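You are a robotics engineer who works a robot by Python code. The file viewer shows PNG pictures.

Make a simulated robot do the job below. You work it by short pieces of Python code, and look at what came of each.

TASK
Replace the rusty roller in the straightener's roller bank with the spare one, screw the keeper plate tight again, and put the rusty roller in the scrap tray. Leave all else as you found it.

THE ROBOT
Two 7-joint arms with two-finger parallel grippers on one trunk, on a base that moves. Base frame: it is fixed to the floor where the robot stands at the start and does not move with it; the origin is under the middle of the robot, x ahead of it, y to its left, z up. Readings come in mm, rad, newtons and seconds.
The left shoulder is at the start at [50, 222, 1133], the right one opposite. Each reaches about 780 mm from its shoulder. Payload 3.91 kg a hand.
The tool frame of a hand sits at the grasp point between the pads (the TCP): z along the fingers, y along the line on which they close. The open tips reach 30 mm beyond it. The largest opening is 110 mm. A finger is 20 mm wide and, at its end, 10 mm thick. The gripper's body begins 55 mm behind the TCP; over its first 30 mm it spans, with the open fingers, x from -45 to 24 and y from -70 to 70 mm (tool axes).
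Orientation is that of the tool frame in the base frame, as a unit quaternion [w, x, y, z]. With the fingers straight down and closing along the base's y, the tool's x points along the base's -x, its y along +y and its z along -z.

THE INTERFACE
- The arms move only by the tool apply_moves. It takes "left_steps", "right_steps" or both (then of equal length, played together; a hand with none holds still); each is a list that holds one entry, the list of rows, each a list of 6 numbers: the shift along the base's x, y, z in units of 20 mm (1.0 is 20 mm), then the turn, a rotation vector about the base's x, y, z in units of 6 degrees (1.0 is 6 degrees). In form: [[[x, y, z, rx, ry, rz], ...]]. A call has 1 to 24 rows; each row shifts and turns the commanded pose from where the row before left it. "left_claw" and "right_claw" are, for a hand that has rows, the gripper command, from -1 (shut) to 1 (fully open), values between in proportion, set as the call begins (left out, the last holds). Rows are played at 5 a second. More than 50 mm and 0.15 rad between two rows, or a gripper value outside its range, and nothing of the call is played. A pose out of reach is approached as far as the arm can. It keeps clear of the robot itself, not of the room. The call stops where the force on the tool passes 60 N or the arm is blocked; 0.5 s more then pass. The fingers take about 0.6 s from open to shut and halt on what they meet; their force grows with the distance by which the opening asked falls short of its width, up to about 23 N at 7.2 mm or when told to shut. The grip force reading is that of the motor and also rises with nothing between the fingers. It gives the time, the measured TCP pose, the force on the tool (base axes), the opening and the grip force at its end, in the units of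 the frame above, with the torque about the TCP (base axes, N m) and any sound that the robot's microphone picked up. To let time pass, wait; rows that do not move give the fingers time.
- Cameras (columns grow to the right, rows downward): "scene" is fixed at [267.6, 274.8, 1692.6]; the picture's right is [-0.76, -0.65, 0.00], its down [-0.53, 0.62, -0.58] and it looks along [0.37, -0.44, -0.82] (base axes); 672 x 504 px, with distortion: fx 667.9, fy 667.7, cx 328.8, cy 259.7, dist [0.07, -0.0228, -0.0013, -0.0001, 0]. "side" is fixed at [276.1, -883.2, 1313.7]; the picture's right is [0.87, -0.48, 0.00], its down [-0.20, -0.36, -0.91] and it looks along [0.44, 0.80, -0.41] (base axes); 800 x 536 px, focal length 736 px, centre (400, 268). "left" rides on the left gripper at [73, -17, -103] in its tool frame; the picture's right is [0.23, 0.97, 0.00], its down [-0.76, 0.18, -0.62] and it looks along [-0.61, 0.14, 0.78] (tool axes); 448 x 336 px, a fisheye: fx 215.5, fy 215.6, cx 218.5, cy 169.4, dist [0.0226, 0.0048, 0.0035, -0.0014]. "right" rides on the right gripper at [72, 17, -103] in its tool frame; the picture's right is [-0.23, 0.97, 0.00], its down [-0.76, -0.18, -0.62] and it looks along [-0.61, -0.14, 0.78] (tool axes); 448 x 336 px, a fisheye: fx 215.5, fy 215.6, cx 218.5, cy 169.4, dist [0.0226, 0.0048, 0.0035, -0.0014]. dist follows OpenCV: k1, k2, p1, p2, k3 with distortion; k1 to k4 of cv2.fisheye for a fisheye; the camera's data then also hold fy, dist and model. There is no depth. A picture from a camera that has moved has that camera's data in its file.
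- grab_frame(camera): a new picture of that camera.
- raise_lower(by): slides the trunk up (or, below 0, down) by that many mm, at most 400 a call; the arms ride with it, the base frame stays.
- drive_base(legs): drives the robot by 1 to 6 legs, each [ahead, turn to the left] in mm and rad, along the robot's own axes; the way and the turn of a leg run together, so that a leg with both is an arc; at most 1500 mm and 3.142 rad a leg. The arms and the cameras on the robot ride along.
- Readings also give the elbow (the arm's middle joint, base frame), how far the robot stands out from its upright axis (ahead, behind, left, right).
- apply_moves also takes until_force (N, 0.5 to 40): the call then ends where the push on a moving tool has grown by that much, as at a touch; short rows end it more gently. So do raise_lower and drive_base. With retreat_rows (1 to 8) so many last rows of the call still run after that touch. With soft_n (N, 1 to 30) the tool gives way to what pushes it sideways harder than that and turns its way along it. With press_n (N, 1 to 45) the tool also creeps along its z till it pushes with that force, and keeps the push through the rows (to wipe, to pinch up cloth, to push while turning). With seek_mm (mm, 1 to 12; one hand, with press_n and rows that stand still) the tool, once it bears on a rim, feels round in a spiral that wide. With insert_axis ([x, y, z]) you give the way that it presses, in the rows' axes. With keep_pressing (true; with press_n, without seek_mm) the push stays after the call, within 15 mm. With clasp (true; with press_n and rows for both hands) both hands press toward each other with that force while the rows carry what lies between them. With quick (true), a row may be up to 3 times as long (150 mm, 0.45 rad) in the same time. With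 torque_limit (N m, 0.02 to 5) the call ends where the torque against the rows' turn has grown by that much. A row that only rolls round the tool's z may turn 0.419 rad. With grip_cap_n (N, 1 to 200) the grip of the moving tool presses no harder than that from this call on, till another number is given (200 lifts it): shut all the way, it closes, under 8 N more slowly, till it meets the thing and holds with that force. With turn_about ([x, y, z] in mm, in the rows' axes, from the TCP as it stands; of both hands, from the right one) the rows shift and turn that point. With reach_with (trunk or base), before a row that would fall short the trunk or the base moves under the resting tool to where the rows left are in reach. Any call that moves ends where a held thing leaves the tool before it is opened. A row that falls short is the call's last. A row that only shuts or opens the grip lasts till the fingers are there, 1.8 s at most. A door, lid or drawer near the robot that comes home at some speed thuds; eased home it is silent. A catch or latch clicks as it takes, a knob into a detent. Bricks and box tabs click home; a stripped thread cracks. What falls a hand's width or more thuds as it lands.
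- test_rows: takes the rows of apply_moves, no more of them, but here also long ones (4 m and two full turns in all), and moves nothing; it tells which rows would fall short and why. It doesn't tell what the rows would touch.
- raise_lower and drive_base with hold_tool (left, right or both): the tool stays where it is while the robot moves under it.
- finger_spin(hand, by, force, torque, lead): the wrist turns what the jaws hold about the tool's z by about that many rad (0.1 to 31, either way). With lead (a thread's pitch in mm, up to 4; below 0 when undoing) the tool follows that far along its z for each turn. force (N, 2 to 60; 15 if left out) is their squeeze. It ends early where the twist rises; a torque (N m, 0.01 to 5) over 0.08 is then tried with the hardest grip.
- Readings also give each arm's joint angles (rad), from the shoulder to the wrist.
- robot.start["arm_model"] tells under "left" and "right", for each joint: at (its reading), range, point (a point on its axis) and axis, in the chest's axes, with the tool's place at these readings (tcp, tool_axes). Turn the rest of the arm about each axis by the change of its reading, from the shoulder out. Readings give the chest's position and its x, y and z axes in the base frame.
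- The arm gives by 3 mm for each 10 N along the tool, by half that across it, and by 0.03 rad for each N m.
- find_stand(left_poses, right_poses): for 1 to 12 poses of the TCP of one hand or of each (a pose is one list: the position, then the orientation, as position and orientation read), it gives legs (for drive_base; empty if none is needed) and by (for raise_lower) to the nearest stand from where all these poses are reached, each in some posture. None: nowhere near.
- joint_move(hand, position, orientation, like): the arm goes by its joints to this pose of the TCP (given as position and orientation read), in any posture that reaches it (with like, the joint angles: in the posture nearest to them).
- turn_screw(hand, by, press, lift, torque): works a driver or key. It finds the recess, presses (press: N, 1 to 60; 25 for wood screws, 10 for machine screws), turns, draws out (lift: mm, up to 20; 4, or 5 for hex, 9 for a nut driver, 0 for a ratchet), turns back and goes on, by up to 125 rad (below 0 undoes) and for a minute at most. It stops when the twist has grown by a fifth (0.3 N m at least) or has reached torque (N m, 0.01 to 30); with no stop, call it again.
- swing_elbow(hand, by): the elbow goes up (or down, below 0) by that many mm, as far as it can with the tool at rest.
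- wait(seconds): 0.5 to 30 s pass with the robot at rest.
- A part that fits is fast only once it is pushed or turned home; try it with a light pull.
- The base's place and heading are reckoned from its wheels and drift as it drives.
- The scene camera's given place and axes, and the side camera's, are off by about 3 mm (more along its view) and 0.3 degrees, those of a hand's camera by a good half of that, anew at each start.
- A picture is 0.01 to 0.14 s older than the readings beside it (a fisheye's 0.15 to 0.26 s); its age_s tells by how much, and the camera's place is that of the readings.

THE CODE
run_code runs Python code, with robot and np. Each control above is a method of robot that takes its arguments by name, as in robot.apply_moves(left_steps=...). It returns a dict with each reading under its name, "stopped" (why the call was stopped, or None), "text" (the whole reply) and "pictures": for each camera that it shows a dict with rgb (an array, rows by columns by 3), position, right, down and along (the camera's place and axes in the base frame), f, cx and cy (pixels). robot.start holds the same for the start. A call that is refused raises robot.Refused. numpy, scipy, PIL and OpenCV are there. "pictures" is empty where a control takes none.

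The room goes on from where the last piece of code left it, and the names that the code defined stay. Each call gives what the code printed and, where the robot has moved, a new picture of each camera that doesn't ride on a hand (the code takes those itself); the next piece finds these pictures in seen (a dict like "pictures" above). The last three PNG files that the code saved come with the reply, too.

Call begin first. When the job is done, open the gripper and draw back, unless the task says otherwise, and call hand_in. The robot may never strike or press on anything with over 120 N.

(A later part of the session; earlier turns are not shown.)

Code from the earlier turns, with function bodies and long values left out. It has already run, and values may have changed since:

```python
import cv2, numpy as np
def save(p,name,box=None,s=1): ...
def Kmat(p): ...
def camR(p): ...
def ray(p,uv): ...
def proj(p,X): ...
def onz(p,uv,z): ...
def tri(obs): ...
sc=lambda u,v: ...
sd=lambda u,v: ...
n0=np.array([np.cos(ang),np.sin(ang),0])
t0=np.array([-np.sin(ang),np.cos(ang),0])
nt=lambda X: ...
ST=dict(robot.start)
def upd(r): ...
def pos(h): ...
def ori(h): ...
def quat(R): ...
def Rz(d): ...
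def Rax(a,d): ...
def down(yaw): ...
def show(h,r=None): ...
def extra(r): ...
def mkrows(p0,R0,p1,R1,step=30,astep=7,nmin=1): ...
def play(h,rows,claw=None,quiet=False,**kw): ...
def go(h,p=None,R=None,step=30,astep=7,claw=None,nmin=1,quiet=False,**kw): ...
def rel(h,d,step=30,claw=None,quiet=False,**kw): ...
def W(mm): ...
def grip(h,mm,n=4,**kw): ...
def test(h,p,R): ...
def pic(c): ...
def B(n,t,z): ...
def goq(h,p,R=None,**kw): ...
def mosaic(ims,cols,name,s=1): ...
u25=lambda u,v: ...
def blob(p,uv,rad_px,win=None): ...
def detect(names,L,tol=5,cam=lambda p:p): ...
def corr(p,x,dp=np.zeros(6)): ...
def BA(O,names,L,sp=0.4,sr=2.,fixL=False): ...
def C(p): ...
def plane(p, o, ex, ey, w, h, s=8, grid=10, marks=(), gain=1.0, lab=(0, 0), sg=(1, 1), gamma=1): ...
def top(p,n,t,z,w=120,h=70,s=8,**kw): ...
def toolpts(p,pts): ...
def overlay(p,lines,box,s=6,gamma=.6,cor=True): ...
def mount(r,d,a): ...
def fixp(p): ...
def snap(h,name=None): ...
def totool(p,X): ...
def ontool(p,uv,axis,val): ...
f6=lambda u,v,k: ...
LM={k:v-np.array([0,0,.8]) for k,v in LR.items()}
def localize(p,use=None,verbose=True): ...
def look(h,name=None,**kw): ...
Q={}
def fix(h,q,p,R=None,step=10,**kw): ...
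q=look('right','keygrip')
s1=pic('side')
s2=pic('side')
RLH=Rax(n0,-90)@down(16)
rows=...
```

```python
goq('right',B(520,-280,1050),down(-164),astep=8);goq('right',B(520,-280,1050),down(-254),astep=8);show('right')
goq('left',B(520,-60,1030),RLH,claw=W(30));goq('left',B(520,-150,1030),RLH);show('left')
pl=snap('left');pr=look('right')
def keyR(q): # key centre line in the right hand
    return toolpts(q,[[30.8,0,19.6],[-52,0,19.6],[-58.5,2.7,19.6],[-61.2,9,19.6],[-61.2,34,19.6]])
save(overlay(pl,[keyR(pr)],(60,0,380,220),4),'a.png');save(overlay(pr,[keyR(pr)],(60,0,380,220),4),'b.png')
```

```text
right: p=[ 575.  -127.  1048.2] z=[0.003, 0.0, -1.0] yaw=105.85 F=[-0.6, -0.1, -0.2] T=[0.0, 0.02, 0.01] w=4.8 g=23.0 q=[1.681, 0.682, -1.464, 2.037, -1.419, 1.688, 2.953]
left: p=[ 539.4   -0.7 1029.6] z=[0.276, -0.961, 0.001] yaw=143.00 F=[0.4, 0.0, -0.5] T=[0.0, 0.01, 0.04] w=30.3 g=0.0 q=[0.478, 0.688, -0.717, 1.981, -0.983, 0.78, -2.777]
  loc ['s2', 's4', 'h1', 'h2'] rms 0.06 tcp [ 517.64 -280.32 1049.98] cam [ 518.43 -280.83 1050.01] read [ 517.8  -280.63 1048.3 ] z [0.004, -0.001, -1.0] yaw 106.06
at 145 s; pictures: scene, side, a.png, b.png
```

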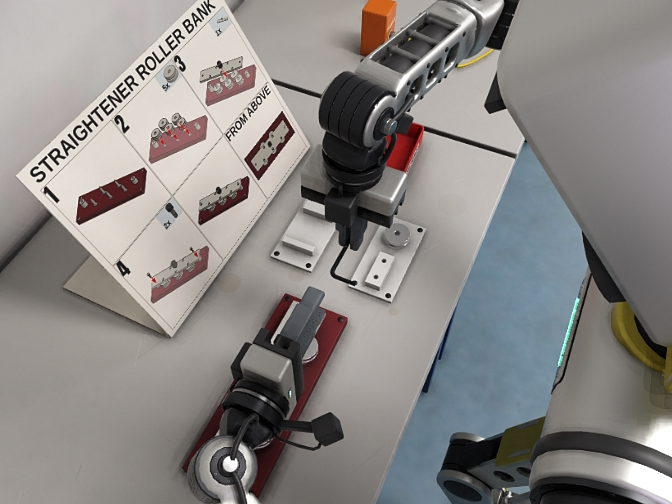

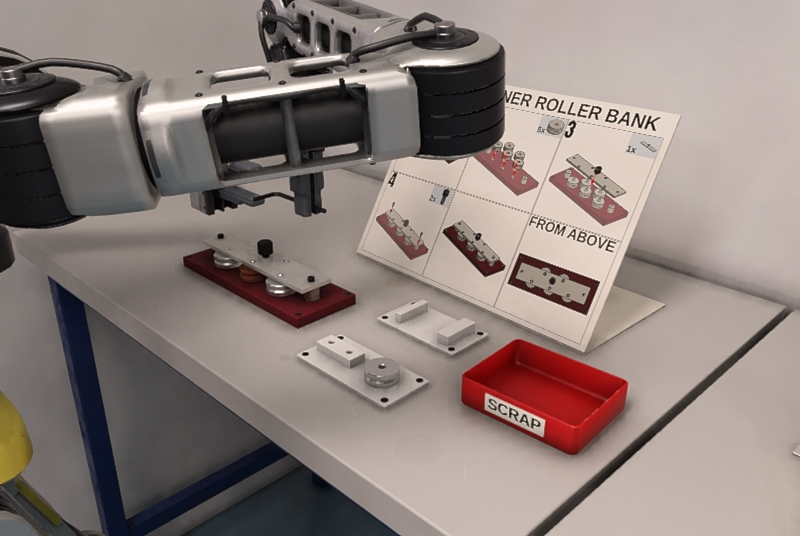

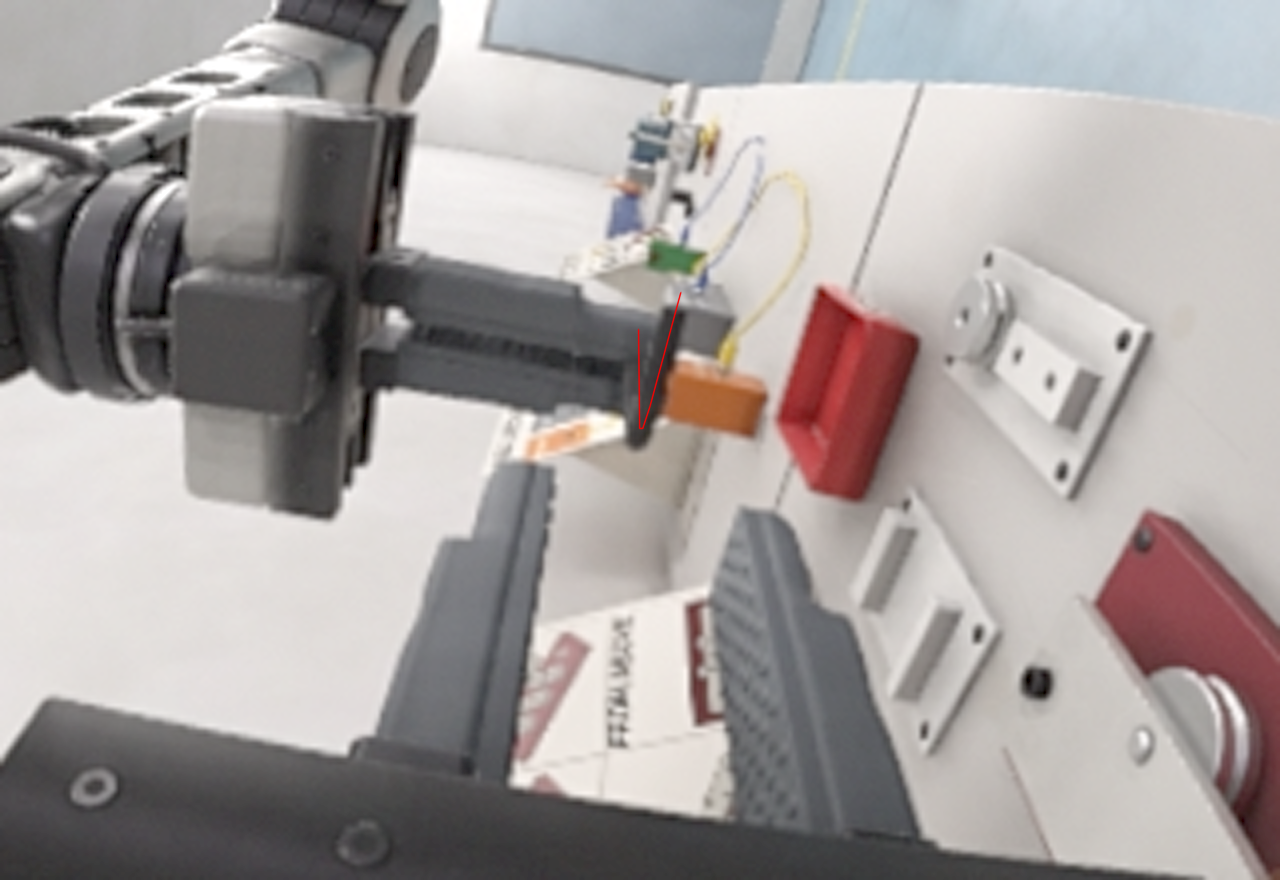

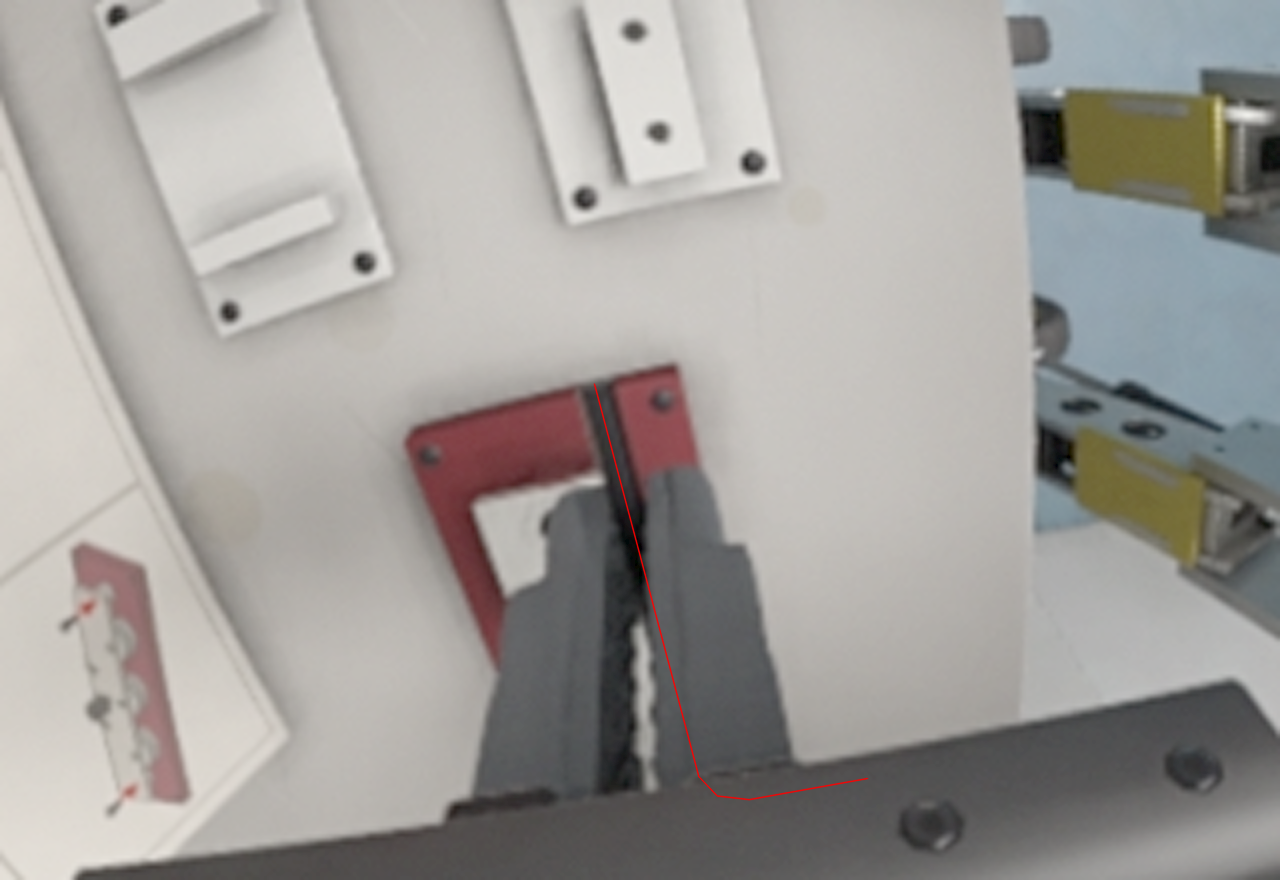

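```python
ql=localize(pl)
Rr_=pr['R'];RLt=np.c_[Rr_[:,1],Rr_[:,2],Rr_[:,0]];print(np.linalg.det(RLt))
def Ltarget(back): return toolpts(pr,[[-48-back,0,19.6]])[0]
fix('left',ql,Ltarget(40),RLt,step=15);ql=look('left')
print(totool(ql,keyR(pr)))
a=overlay(ql,[keyR(pr)],(140,60,300,200),6)
fix('left',ql,Ltarget(0),RLt,step=6,until_force=4);show('left');ql=look('left');pr=look('right')
print(totool(ql,keyR(pr)))
b=overlay(ql,[keyR(pr)],(140,60,300,200),6)
mosaic([a,b],2,'a.png');save(pic('scene'),'b.png',(280,200,420,360),6)
```

```text
loc ['sR'] rms 0.11 tcp [ 517.   -150.6  1028.56] cam [ 518.33 -151.04 1030.53] read [ 517.84 -150.28 1029.6 ] z [0.0, -1.0, 0.001] yaw 129.02
0.9999999999999998
  loc ['s2', 'sR'] rms 0.08 tcp [ 517.6  -190.71 1030.17] cam [ 519.26 -192.11 1031.99] read [ 519.48 -191.33 1030.9 ] z [-0.001, -1.0, 0.001] yaw 129.33
[[ -0.31  -0.11 120.42]
 [ -0.12  -0.14  37.62]
 [  2.6   -0.12  31.13]
 [  8.9   -0.08  28.44]
 [ 33.9    0.09  28.5 ]]
left: p=[ 563.5  -81.7 1031.6] z=[0.274, -0.962, -0.001] yaw=-68.00 F=[0.2, 0.5, 1.0] T=[0.03, 0.01, -0.03] w=30.3 g=0.1 q=[0.609, 0.49, -0.908, 1.925, -1.204, 0.628, -2.621]
  loc ['s2', 's4', 'h1', 'h2'] rms 0.10 tcp [ 517.93 -234.08 1030.45] cam [ 519.25 -234.48 1031.01] read [ 519.11 -233.98 1031.4 ] z [-0.002, -1.0, -0.003] yaw -45.49
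  loc ['s2', 's4', 'h1', 'h2'] rms 0.05 tcp [ 517.63 -280.28 1050.  ] cam [ 518.33 -280.81 1050.  ] read [ 517.8  -280.63 1048.3 ] z [0.004, -0.001, -1.0] yaw 106.07
[[  0.07  -0.18  77.02]
 [  0.28   0.11  -5.78]
 [  3.     0.13 -12.27]
 [  9.31   0.13 -14.95]
 [ 34.31   0.12 -14.89]]
at 150 s; pictures: scene, side, a.png, b.png
```

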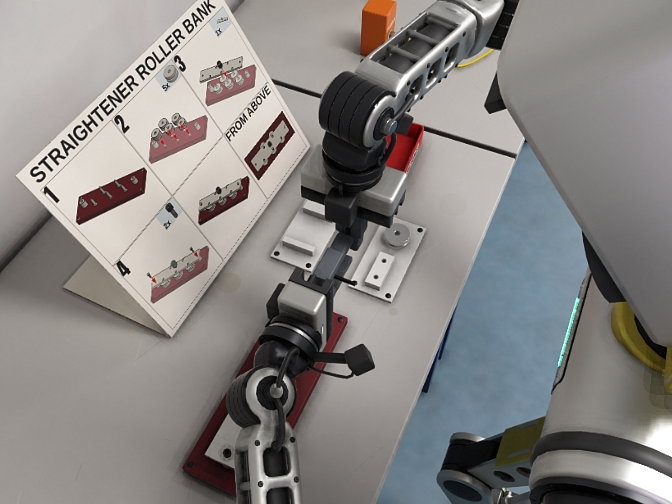

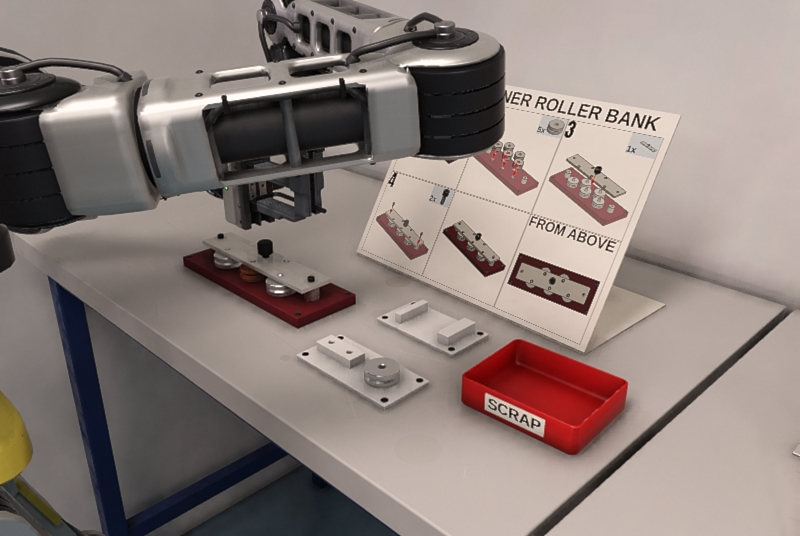

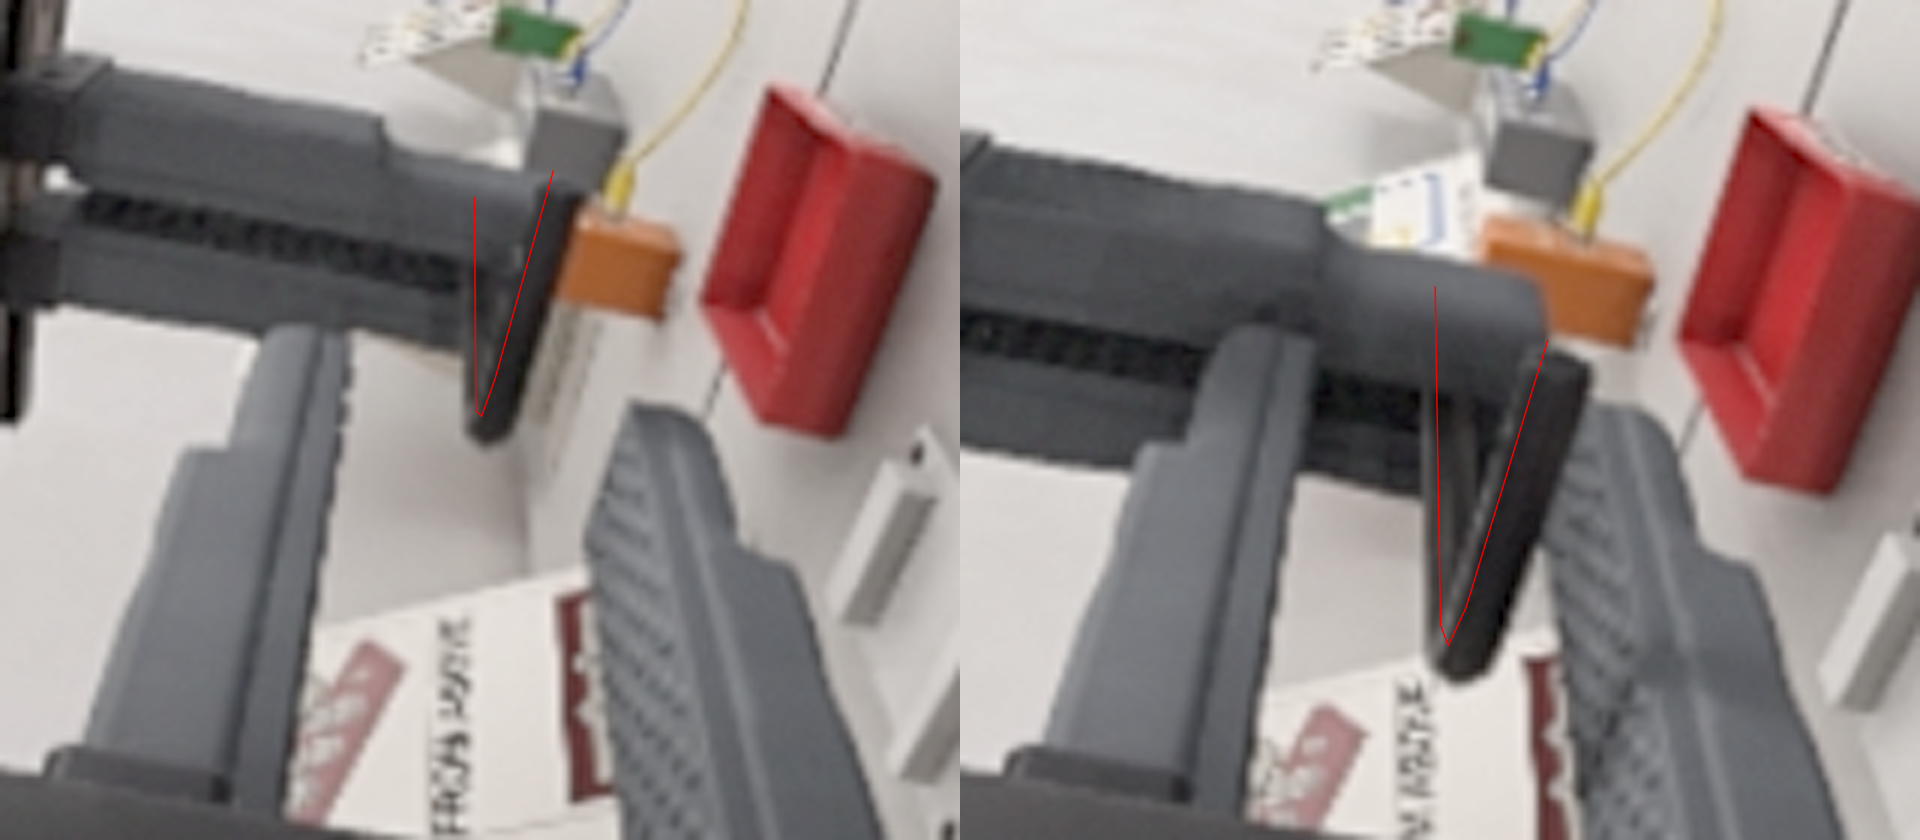

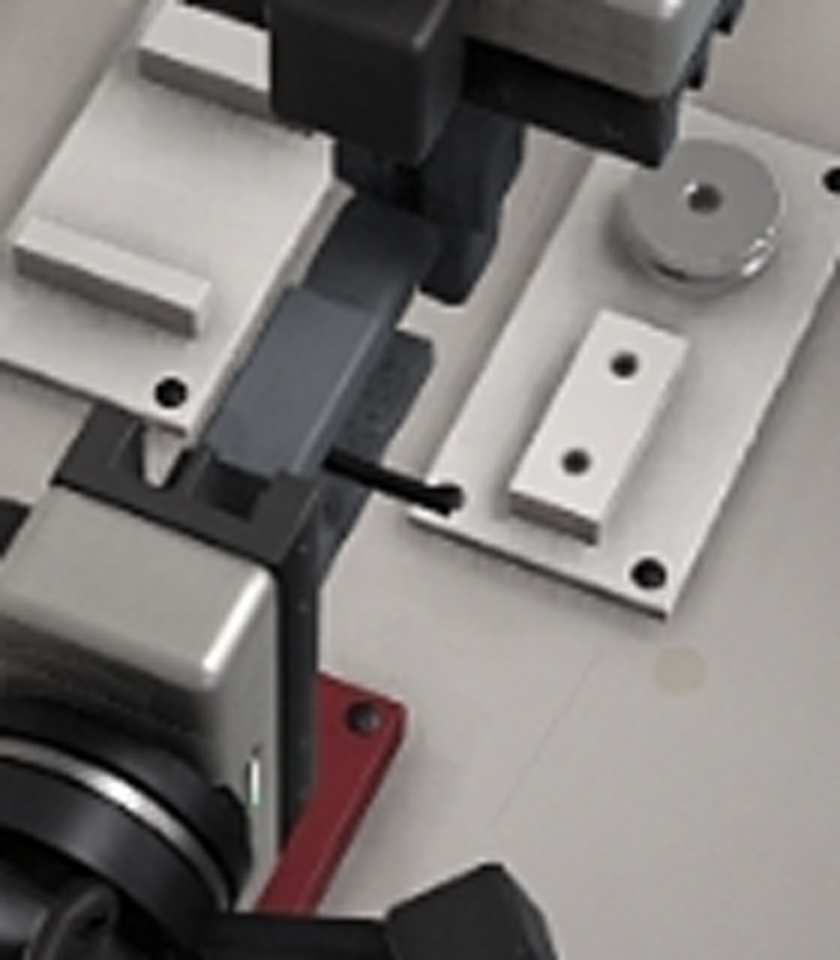

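```python
rel('left',[0,0,-1.0],quiet=True)
grip('left',10,n=3,quiet=True)
play('left',[[0.]*6]*6,-1,grip_cap_n=200)
upd(robot.wait(seconds=0.6));show('left');show('right')
ql=look('left');pr=look('right');print(totool(ql,keyR(pr)))
save(overlay(ql,[keyR(pr)],(140,60,300,200),6),'a.png')
```

```text
>> left joints allow a turn about the tool's z of: [0.349, -6.283]
left: p=[ 562.9  -81.6 1032. ] z=[0.276, -0.961, -0.005] yaw=-28.86 F=[-0.2, -0.2, 0.3] T=[0.05, -0.01, 0.01] w=4.8 g=22.7 q=[0.607, 0.492, -0.909, 1.923, -1.206, 0.63, -2.623]
left: p=[ 562.9  -81.6 1032. ] z=[0.276, -0.961, -0.0] yaw=-70.69 F=[0.2, 0.4, -0.4] T=[0.05, 0.01, 0.01] w=4.8 g=23.0 q=[0.607, 0.492, -0.909, 1.923, -1.206, 0.63, -2.623]
right: p=[ 575.1 -127.  1048.4] z=[0.004, -0.001, -1.0] yaw=106.10 F=[0.2, 0.1, 0.7] T=[-0.07, -0.04, 0.0] w=4.8 g=23.2 q=[1.691, 0.682, -1.48, 2.037, -1.415, 1.677, 2.948]
  loc ['s2', 's4', 'h1', 'h2'] rms 0.07 tcp [ 517.81 -233.92 1028.93] cam [ 518.55 -234.69 1030.19] read [ 518.59 -233.62 1032.  ] z [-0.001, -1.0, -0.003] yaw -42.44
  loc ['s2', 's4', 'h1', 'h2'] rms 0.09 tcp [ 517.67 -280.31 1050.18] cam [ 518.37 -280.81 1050.14] read [ 517.8  -280.63 1048.4 ] z [0.004, -0.002, -1.0] yaw 106.07
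[[ -0.04  -1.97  77.21]
 [  0.1   -1.55  -5.58]
 [  2.81  -1.52 -12.08]
 [  9.11  -1.51 -14.77]
 [ 34.11  -1.54 -14.73]]
at 154 s; pictures: scene, side, a.png
```

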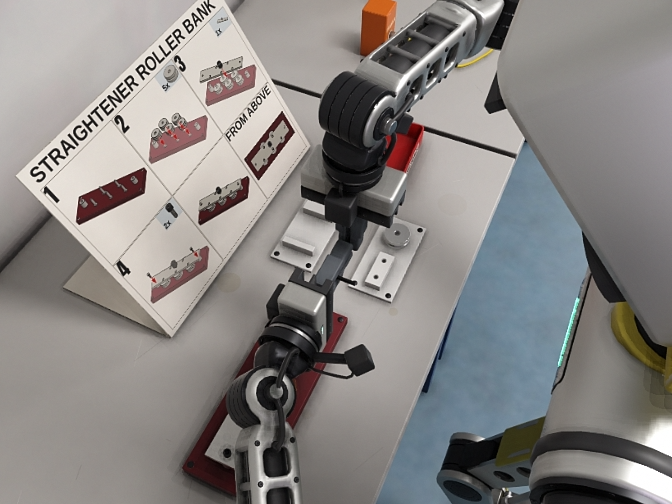

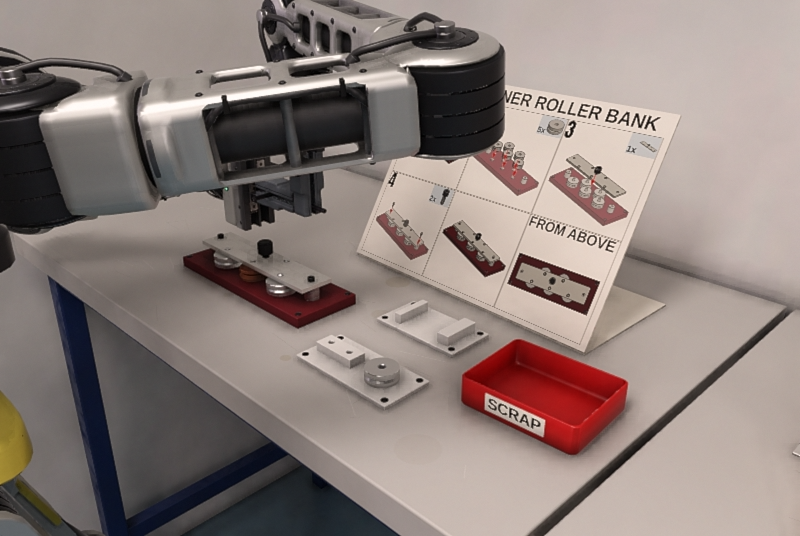

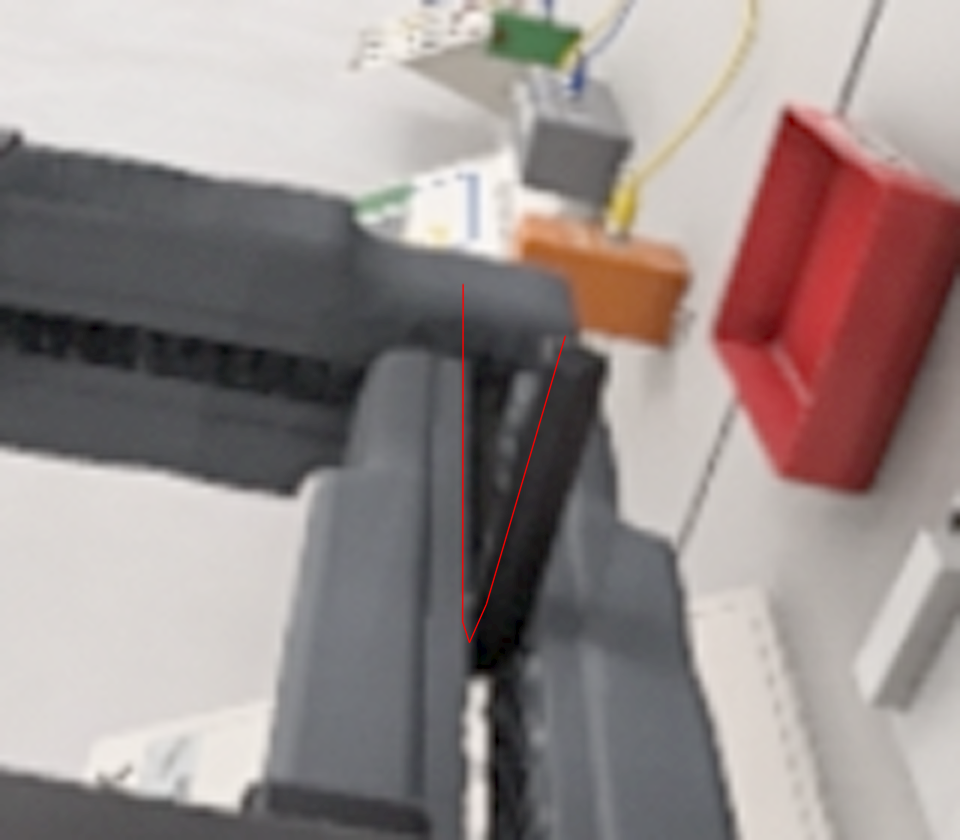

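```python
HAND=(pr['tcp'].copy(),pr['R'].copy(),ql['tcp'].copy(),ql['R'].copy(),list(ST['right_joint angles']),list(ST['left_joint angles']))
grip('right',70,n=4,quiet=True)
rel('right',[0,0,30],step=10,quiet=True)
goq('right',B(518,-290,1085),down(-254));show('right');show('left')
pr2=look('right');ql=look('left')
def keyL(q): return toolpts(q,[[0,0,77.2],[0,0,-5.6],[2.7,0,-12.1],[9,0,-14.8],[34,0,-14.8]])
fl=lambda q:toolpts(q,[[10,-12,10],[10,-12,30],[-10,-12,30],[-10,-12,10]])
save(overlay(pr2,[keyL(ql),fl(ql)],(140,60,320,220),6),'a.png');save(overlay(ql,[keyL(ql)],(140,60,300,200),6),'b.png')
save(plane(pr2,toolpts(ql,[[0,0,45]])[0],ql['R'][:,2],ql['R'][:,0],100,50,12,grid=5,lab=(45,0)),'c.png')
```

```text
right: p=[ 578.2 -135.  1084.5] z=[0.004, 0.002, -1.0] yaw=106.10 F=[1.0, 0.1, 0.1] T=[0.02, 0.0, -0.01] w=70.3 g=0.0 q=[1.782, 0.702, -1.459, 2.014, -1.319, 1.723, 2.922]
left: p=[ 562.8  -81.9 1032.1] z=[0.276, -0.961, -0.004] yaw=-37.00 F=[0.9, 0.8, -0.3] T=[-0.01, 0.02, -0.02] w=4.8 g=22.5 q=[0.611, 0.492, -0.908, 1.925, -1.206, 0.628, -2.618]
  loc [] rms 0.00 tcp [ 518.29 -289.21 1083.94] cam [ 518.29 -289.21 1083.94] read [ 518.69 -288.79 1084.4 ] z [0.005, -0.002, -1.0] yaw 106.09
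  loc ['s2', 's4', 'h1', 'h2'] rms 0.07 tcp [ 517.94 -233.8  1028.86] cam [ 518.7  -234.55 1030.13] read [ 518.62 -233.53 1031.9 ] z [-0.0, -1.0, -0.002] yaw -53.77
at 158 s; pictures: scene, side, a.png, b.png, c.png
```

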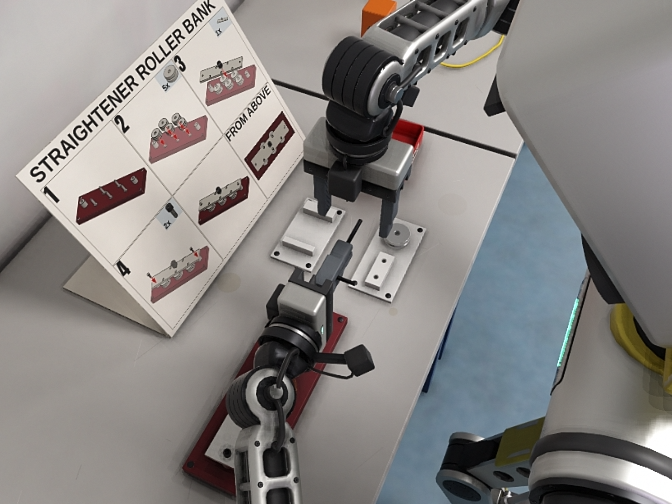

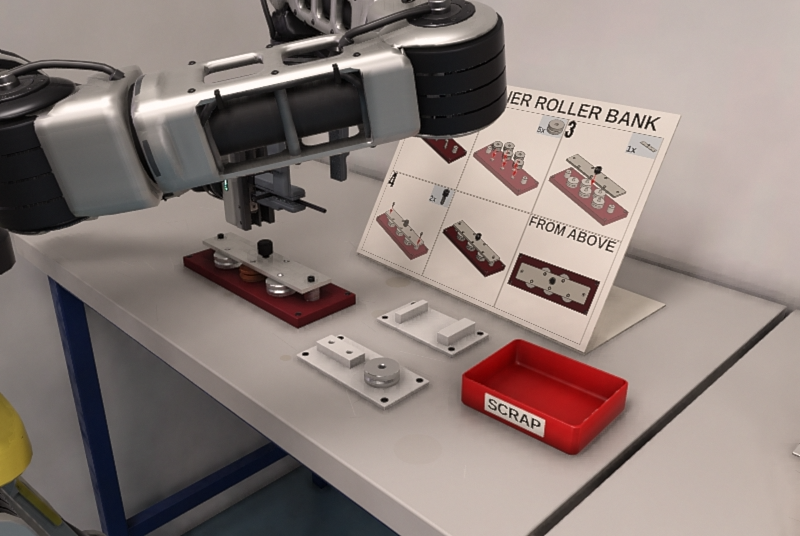

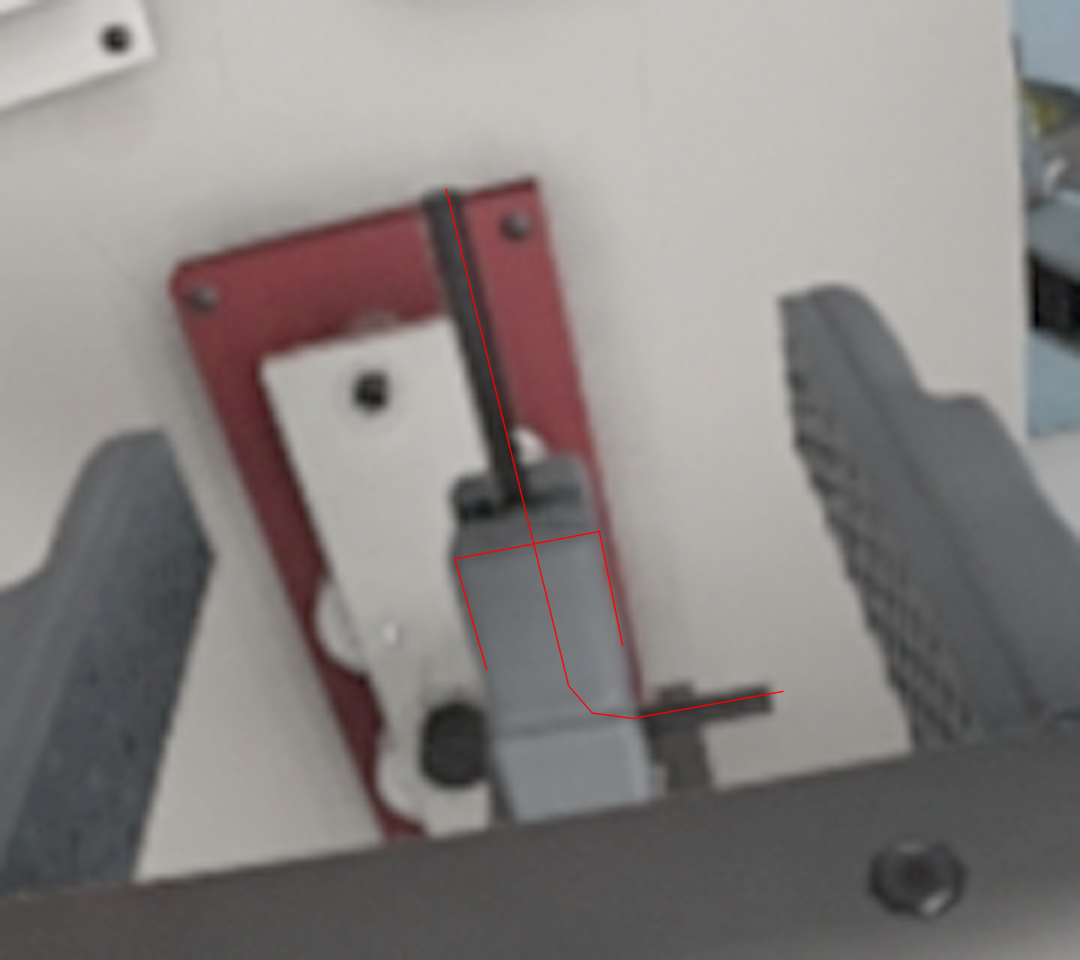

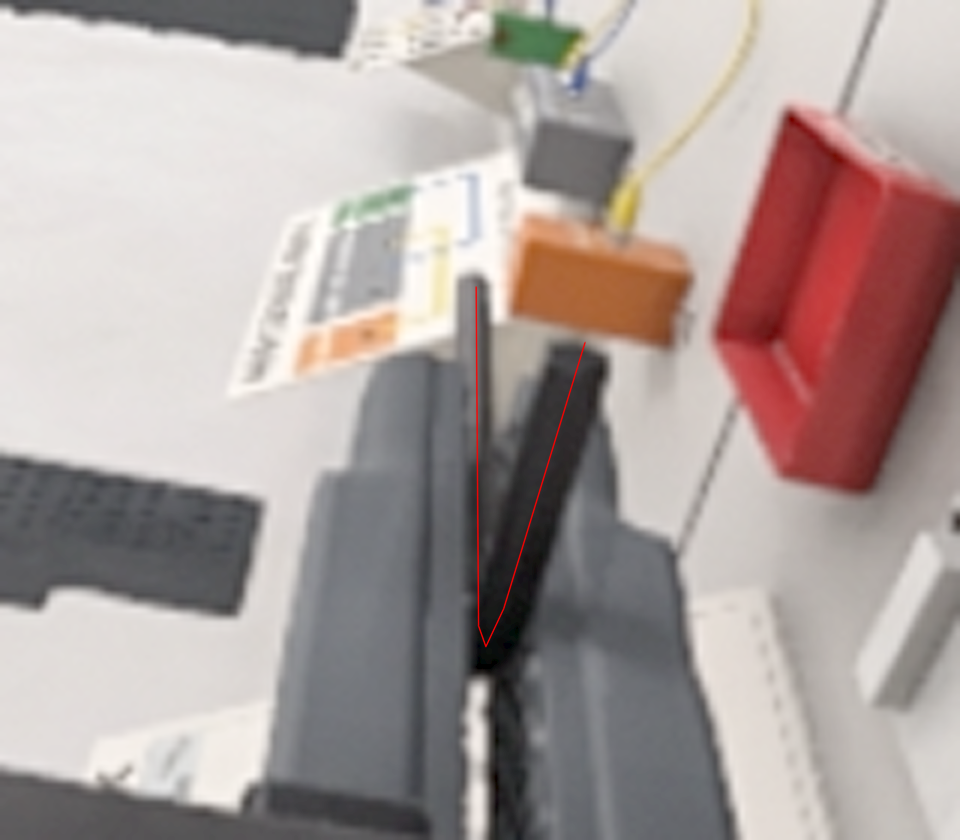

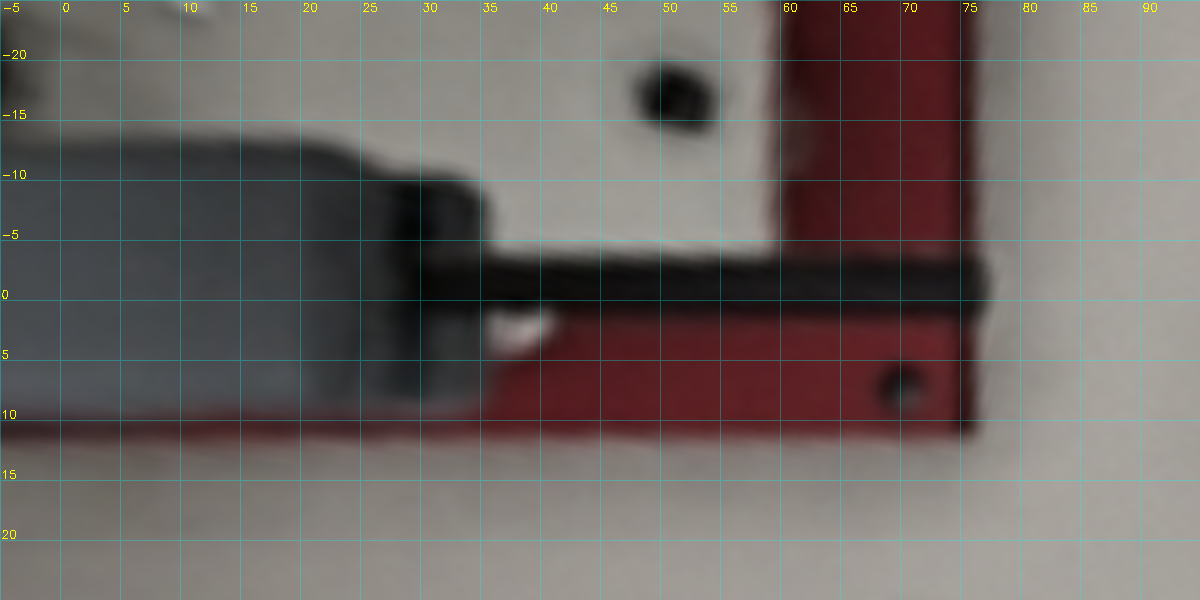

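```python
goq('right',B(500,-440,1085),down(-200));goq('right',B(480,-480,1050),down(-74),astep=8);goq('right',B(480,-480,1050),down(0),astep=8);show('right')
goq('left',B(540,-120,1050),down(16));goq('left',B(557,-9,1020),down(110));show('left')
ql=look('left')
SL=LM['sL'].copy();SR=LM['sR'].copy();print(nt(SL),nt(SR))
save(overlay(ql,[keyL(ql),[SL]],(140,30,300,170),6),'a.png')
```

```text
right: p=[ 594.7 -330.5 1051.4] z=[-0.008, 0.002, -1.0] yaw=-0.00 F=[-0.7, -1.2, -0.5] T=[-0.04, 0.01, 0.0] w=70.3 g=0.0 q=[1.484, 1.389, -1.243, 2.199, -1.433, 1.778, -2.028]
left: p=[ 539.8  144.5 1019.1] z=[0.002, -0.001, -1.0] yaw=110.20 F=[-0.4, 0.1, 0.0] T=[-0.01, 0.03, 0.0] w=4.8 g=23.3 q=[1.555, 0.738, -1.426, 1.913, -1.536, 1.7, -0.337]
  loc ['sL'] rms 0.09 tcp [ 556.66   -9.91 1018.98] cam [ 558.7    -9.46 1019.01] read [ 558.66  -10.11 1019.1 ] z [-0.0, -0.001, -1.0] yaw 110.01
[557.58  -9.04 902.46] [ 558.54 -225.15  902.74]
at 173 s; pictures: scene, side, a.png
```

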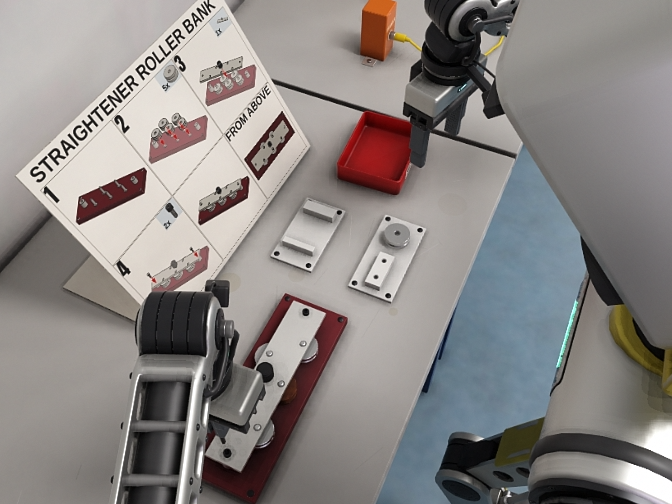

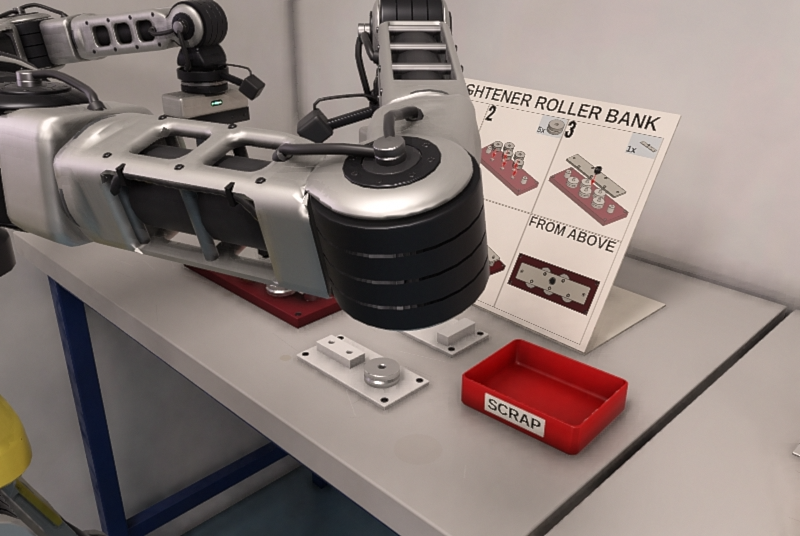

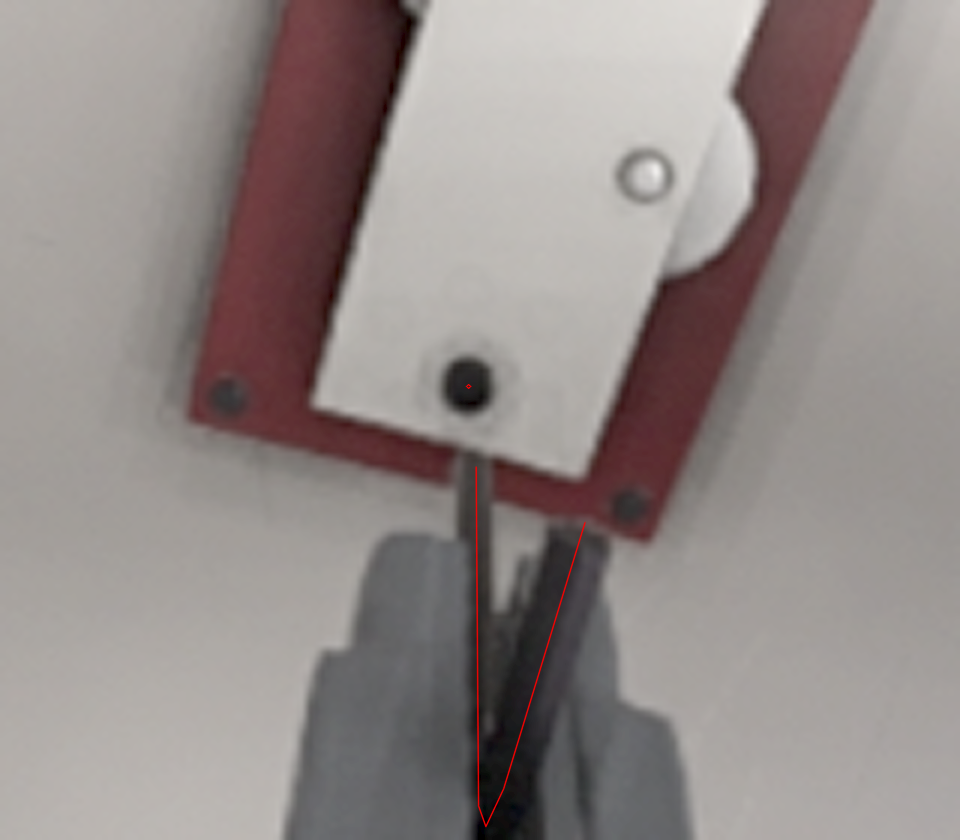

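```python
TIP=np.array([0,-.5,77.])
def aimkey(S,ztip,yaw,n=2,ql=None):
    for i in range(n):
        ql=ql or look('left');R=down(yaw)
        fix('left',ql,np.r_[S[:2],ztip]-R@TIP,R,step=10)
        ql=look('left');e=toolpts(ql,[TIP])[0]-np.r_[S[:2],ztip];print('tip err',nt(e))
        if np.linalg.norm(e[:2])<.6: break
    return ql
ql=aimkey(SL,922,110,ql=ql)
a=overlay(ql,[keyL(ql),[SL]],(180,70,260,150),10)
fix('left',ql,np.r_[SL[:2],911]-down(110)@TIP,down(110),step=4);ql=look('left',use=[])
b=overlay(ql,[keyL(ql),[SL]],(180,70,260,150),10)
mosaic([a,b],2,'a.png')
r=upd(robot.turn_screw(hand='left',by=-3.2,press=10,lift=5));extra(r);show('left',r)
ql=look('left',use=[]);save(overlay(ql,[keyL(ql),[SL]],(140,30,300,170),6),'b.png')
```

```text
loc [] rms 0.00 tcp [559.54  -9.25 998.68] cam [559.54  -9.25 998.68] read [560.16  -8.87 999.1 ] z [-0.001, -0.003, -1.0] yaw 109.92
tip err [ 2.41 -0.43 -0.32]
  loc [] rms 0.00 tcp [556.85  -9.34 997.63] cam [556.85  -9.34 997.63] read [557.54  -8.95 998.  ] z [-0.002, -0.002, -1.0] yaw 109.96
tip err [-0.41 -0.39 -1.37]
  loc [] rms 0.00 tcp [556.45  -9.04 987.74] cam [556.45  -9.04 987.74] read [555.92  -8.07 988.3 ] z [0.005, 0.001, -1.0] yaw 109.94
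   >> turned: -3.176
left: p=[537.8 145.  984.9] z=[0.005, 0.002, -1.0] yaw=140.85 F=[0.3, -0.2, -0.6] T=[0.0, 0.04, 0.02] w=4.8 g=22.7 q=[1.351, 0.733, -1.302, 1.93, -1.688, 1.738, 0.192]
  loc [] rms 0.00 tcp [557.52  -8.68 984.77] cam [557.52  -8.68 984.77] read [557.03  -8.91 984.8 ] z [0.003, -0.001, -1.0] yaw 140.95
at 215 s; pictures: scene, side, a.png, b.png
```

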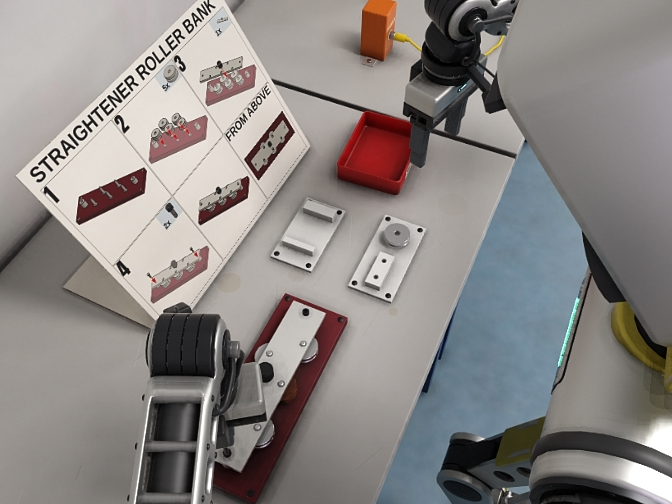

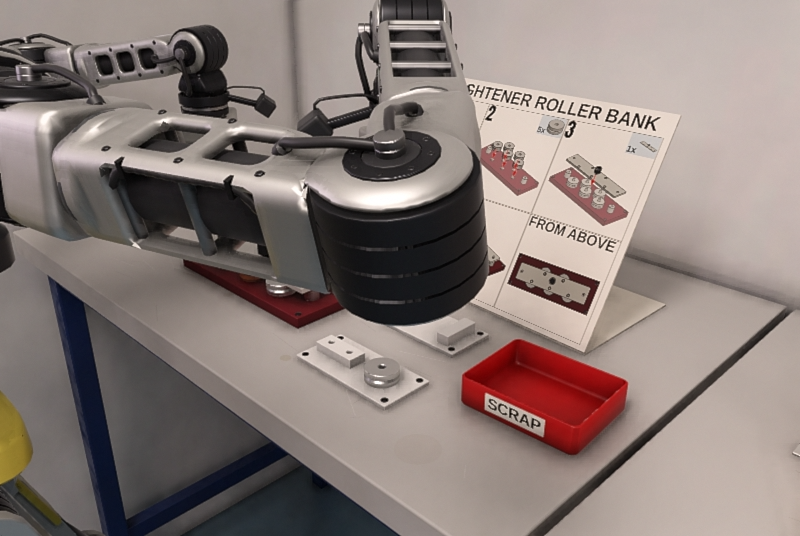

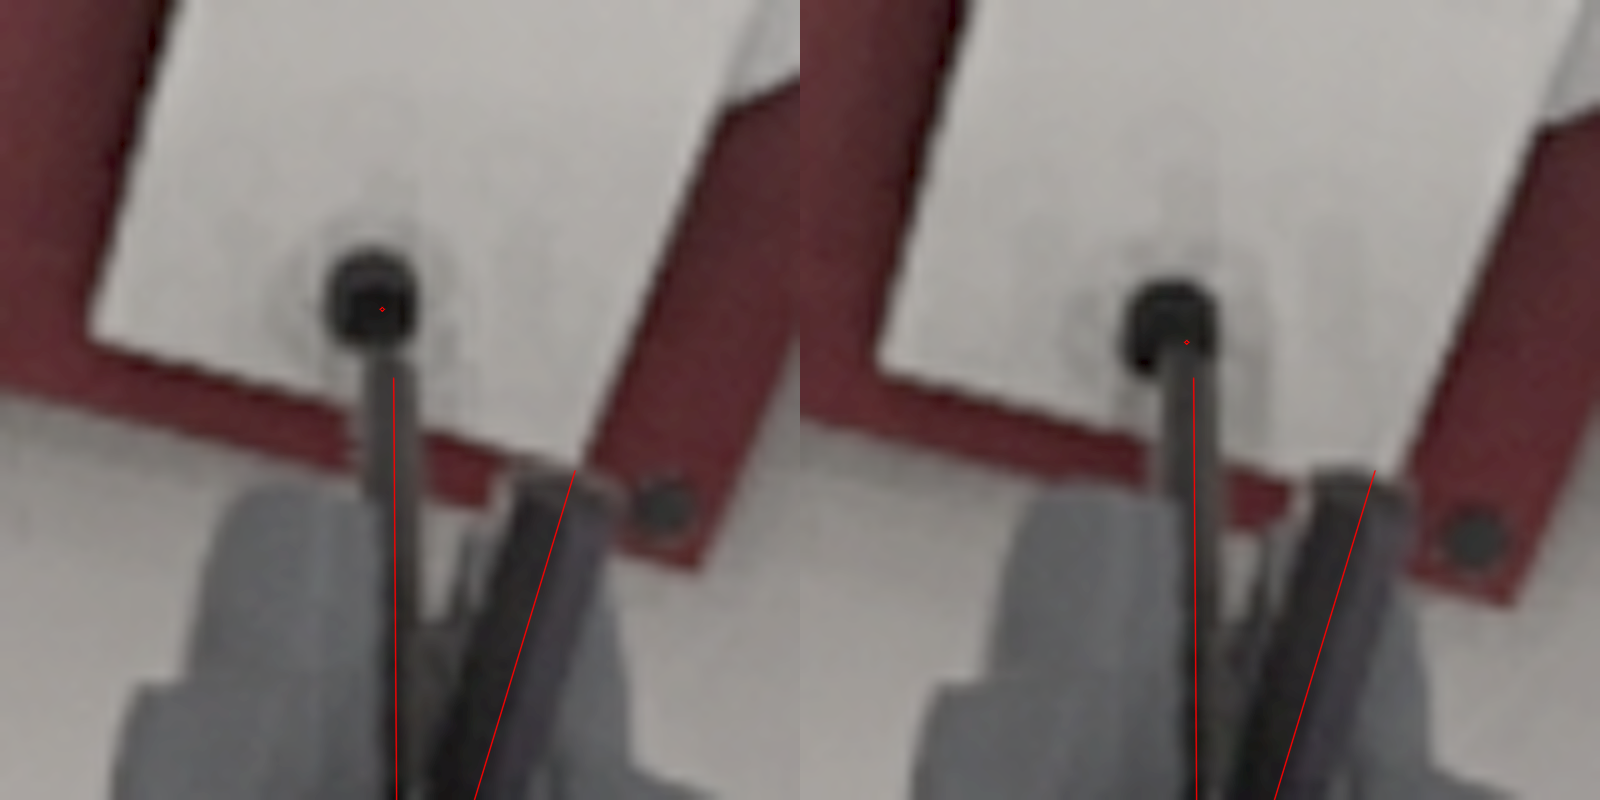

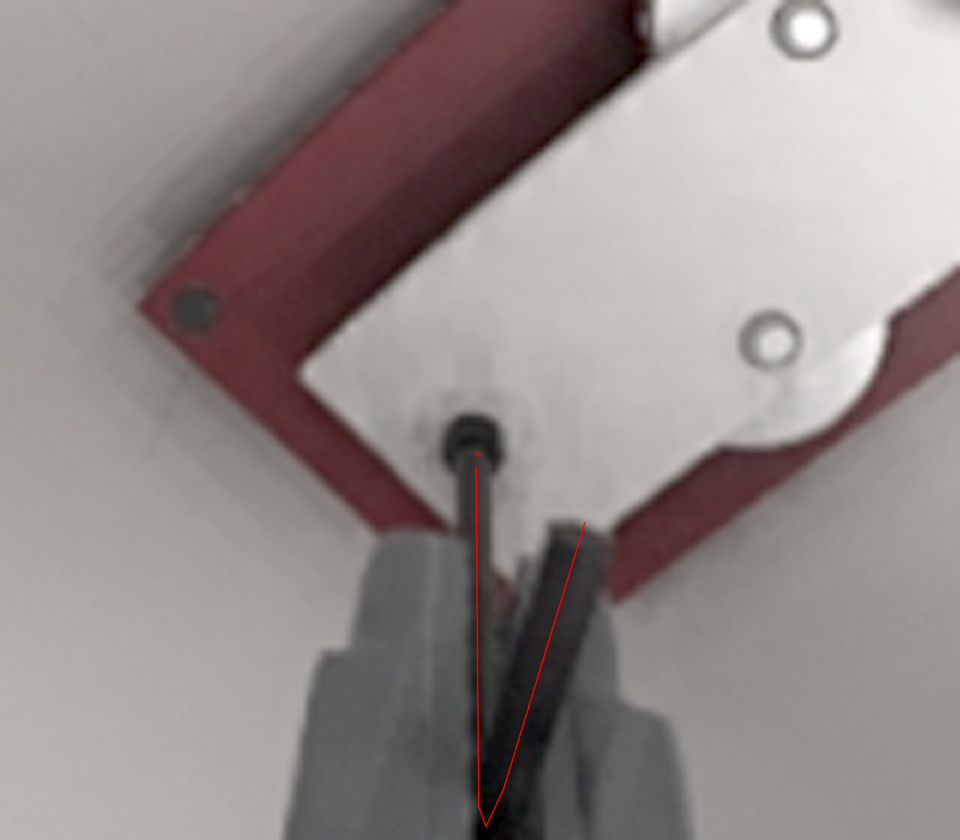

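```python
rel('left',[0,0,40],step=10,quiet=True)
goq('left',np.r_[SR[:2]+1*n0[:2],1020],down(110))
ql=aimkey(SR,932,110)
fix('left',ql,np.r_[SR[:2],911]-down(110)@TIP,down(110),step=5);ql=look('left')
b=overlay(ql,[keyL(ql),[SR]],(180,70,260,150),10);save(b,'a.png')
r=upd(robot.turn_screw(hand='left',by=-0.1,press=10,lift=5,torque=0.15));extra(r);show('left',r)
ql=look('left');save(overlay(ql,[keyL(ql),[SR]],(140,30,300,170),6),'b.png')
```

```text
loc ['s2', 's4', 'h2', 'sR'] rms 0.09 tcp [ 557.3  -227.37 1017.35] cam [ 559.1  -227.01 1016.64] read [ 557.66 -227.25 1017.4 ] z [0.001, 0.0, -1.0] yaw 110.11
  loc ['s2', 's4', 'h2', 'sR'] rms 0.06 tcp [ 558.57 -225.07 1009.21] cam [ 558.67 -224.55 1009.14] read [ 560.55 -224.43 1009.9 ] z [0.001, 0.001, -1.0] yaw 110.18
tip err [0.62 0.16 0.21]
  loc ['s2', 's4', 'h2', 'sR'] rms 0.06 tcp [ 558.02 -225.62 1009.61] cam [ 559.75 -224.37 1009.57] read [ 559.34 -225.02 1010.1 ] z [-0.0, 0.002, -1.0] yaw 109.67
tip err [-0.06 -0.28  0.61]
  loc ['s2', 's4', 'h2'] rms 0.07 tcp [ 557.37 -226.03  989.61] cam [ 559.3  -225.97  989.07] read [ 558.39 -225.79  990.2 ] z [0.001, 0.001, -1.0] yaw 110.09
   >> turned: -0.07
left: p=[599.3 -60.7 980.9] z=[0.01, -0.001, -1.0] yaw=141.72 F=[0.7, 0.1, 0.3] T=[0.0, -0.02, 0.02] w=4.8 g=22.8 q=[1.449, 0.052, -1.438, 1.492, -1.712, 1.681, 0.464]
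  loc ['s2', 's4', 'h1', 'h2'] rms 0.05 tcp [ 557.65 -225.13  981.43] cam [ 559.96 -225.66  980.87] read [ 559.22 -223.63  980.6 ] z [0.009, -0.006, -1.0] yaw 141.89
at 242 s; pictures: scene, side, a.png, b.png
```

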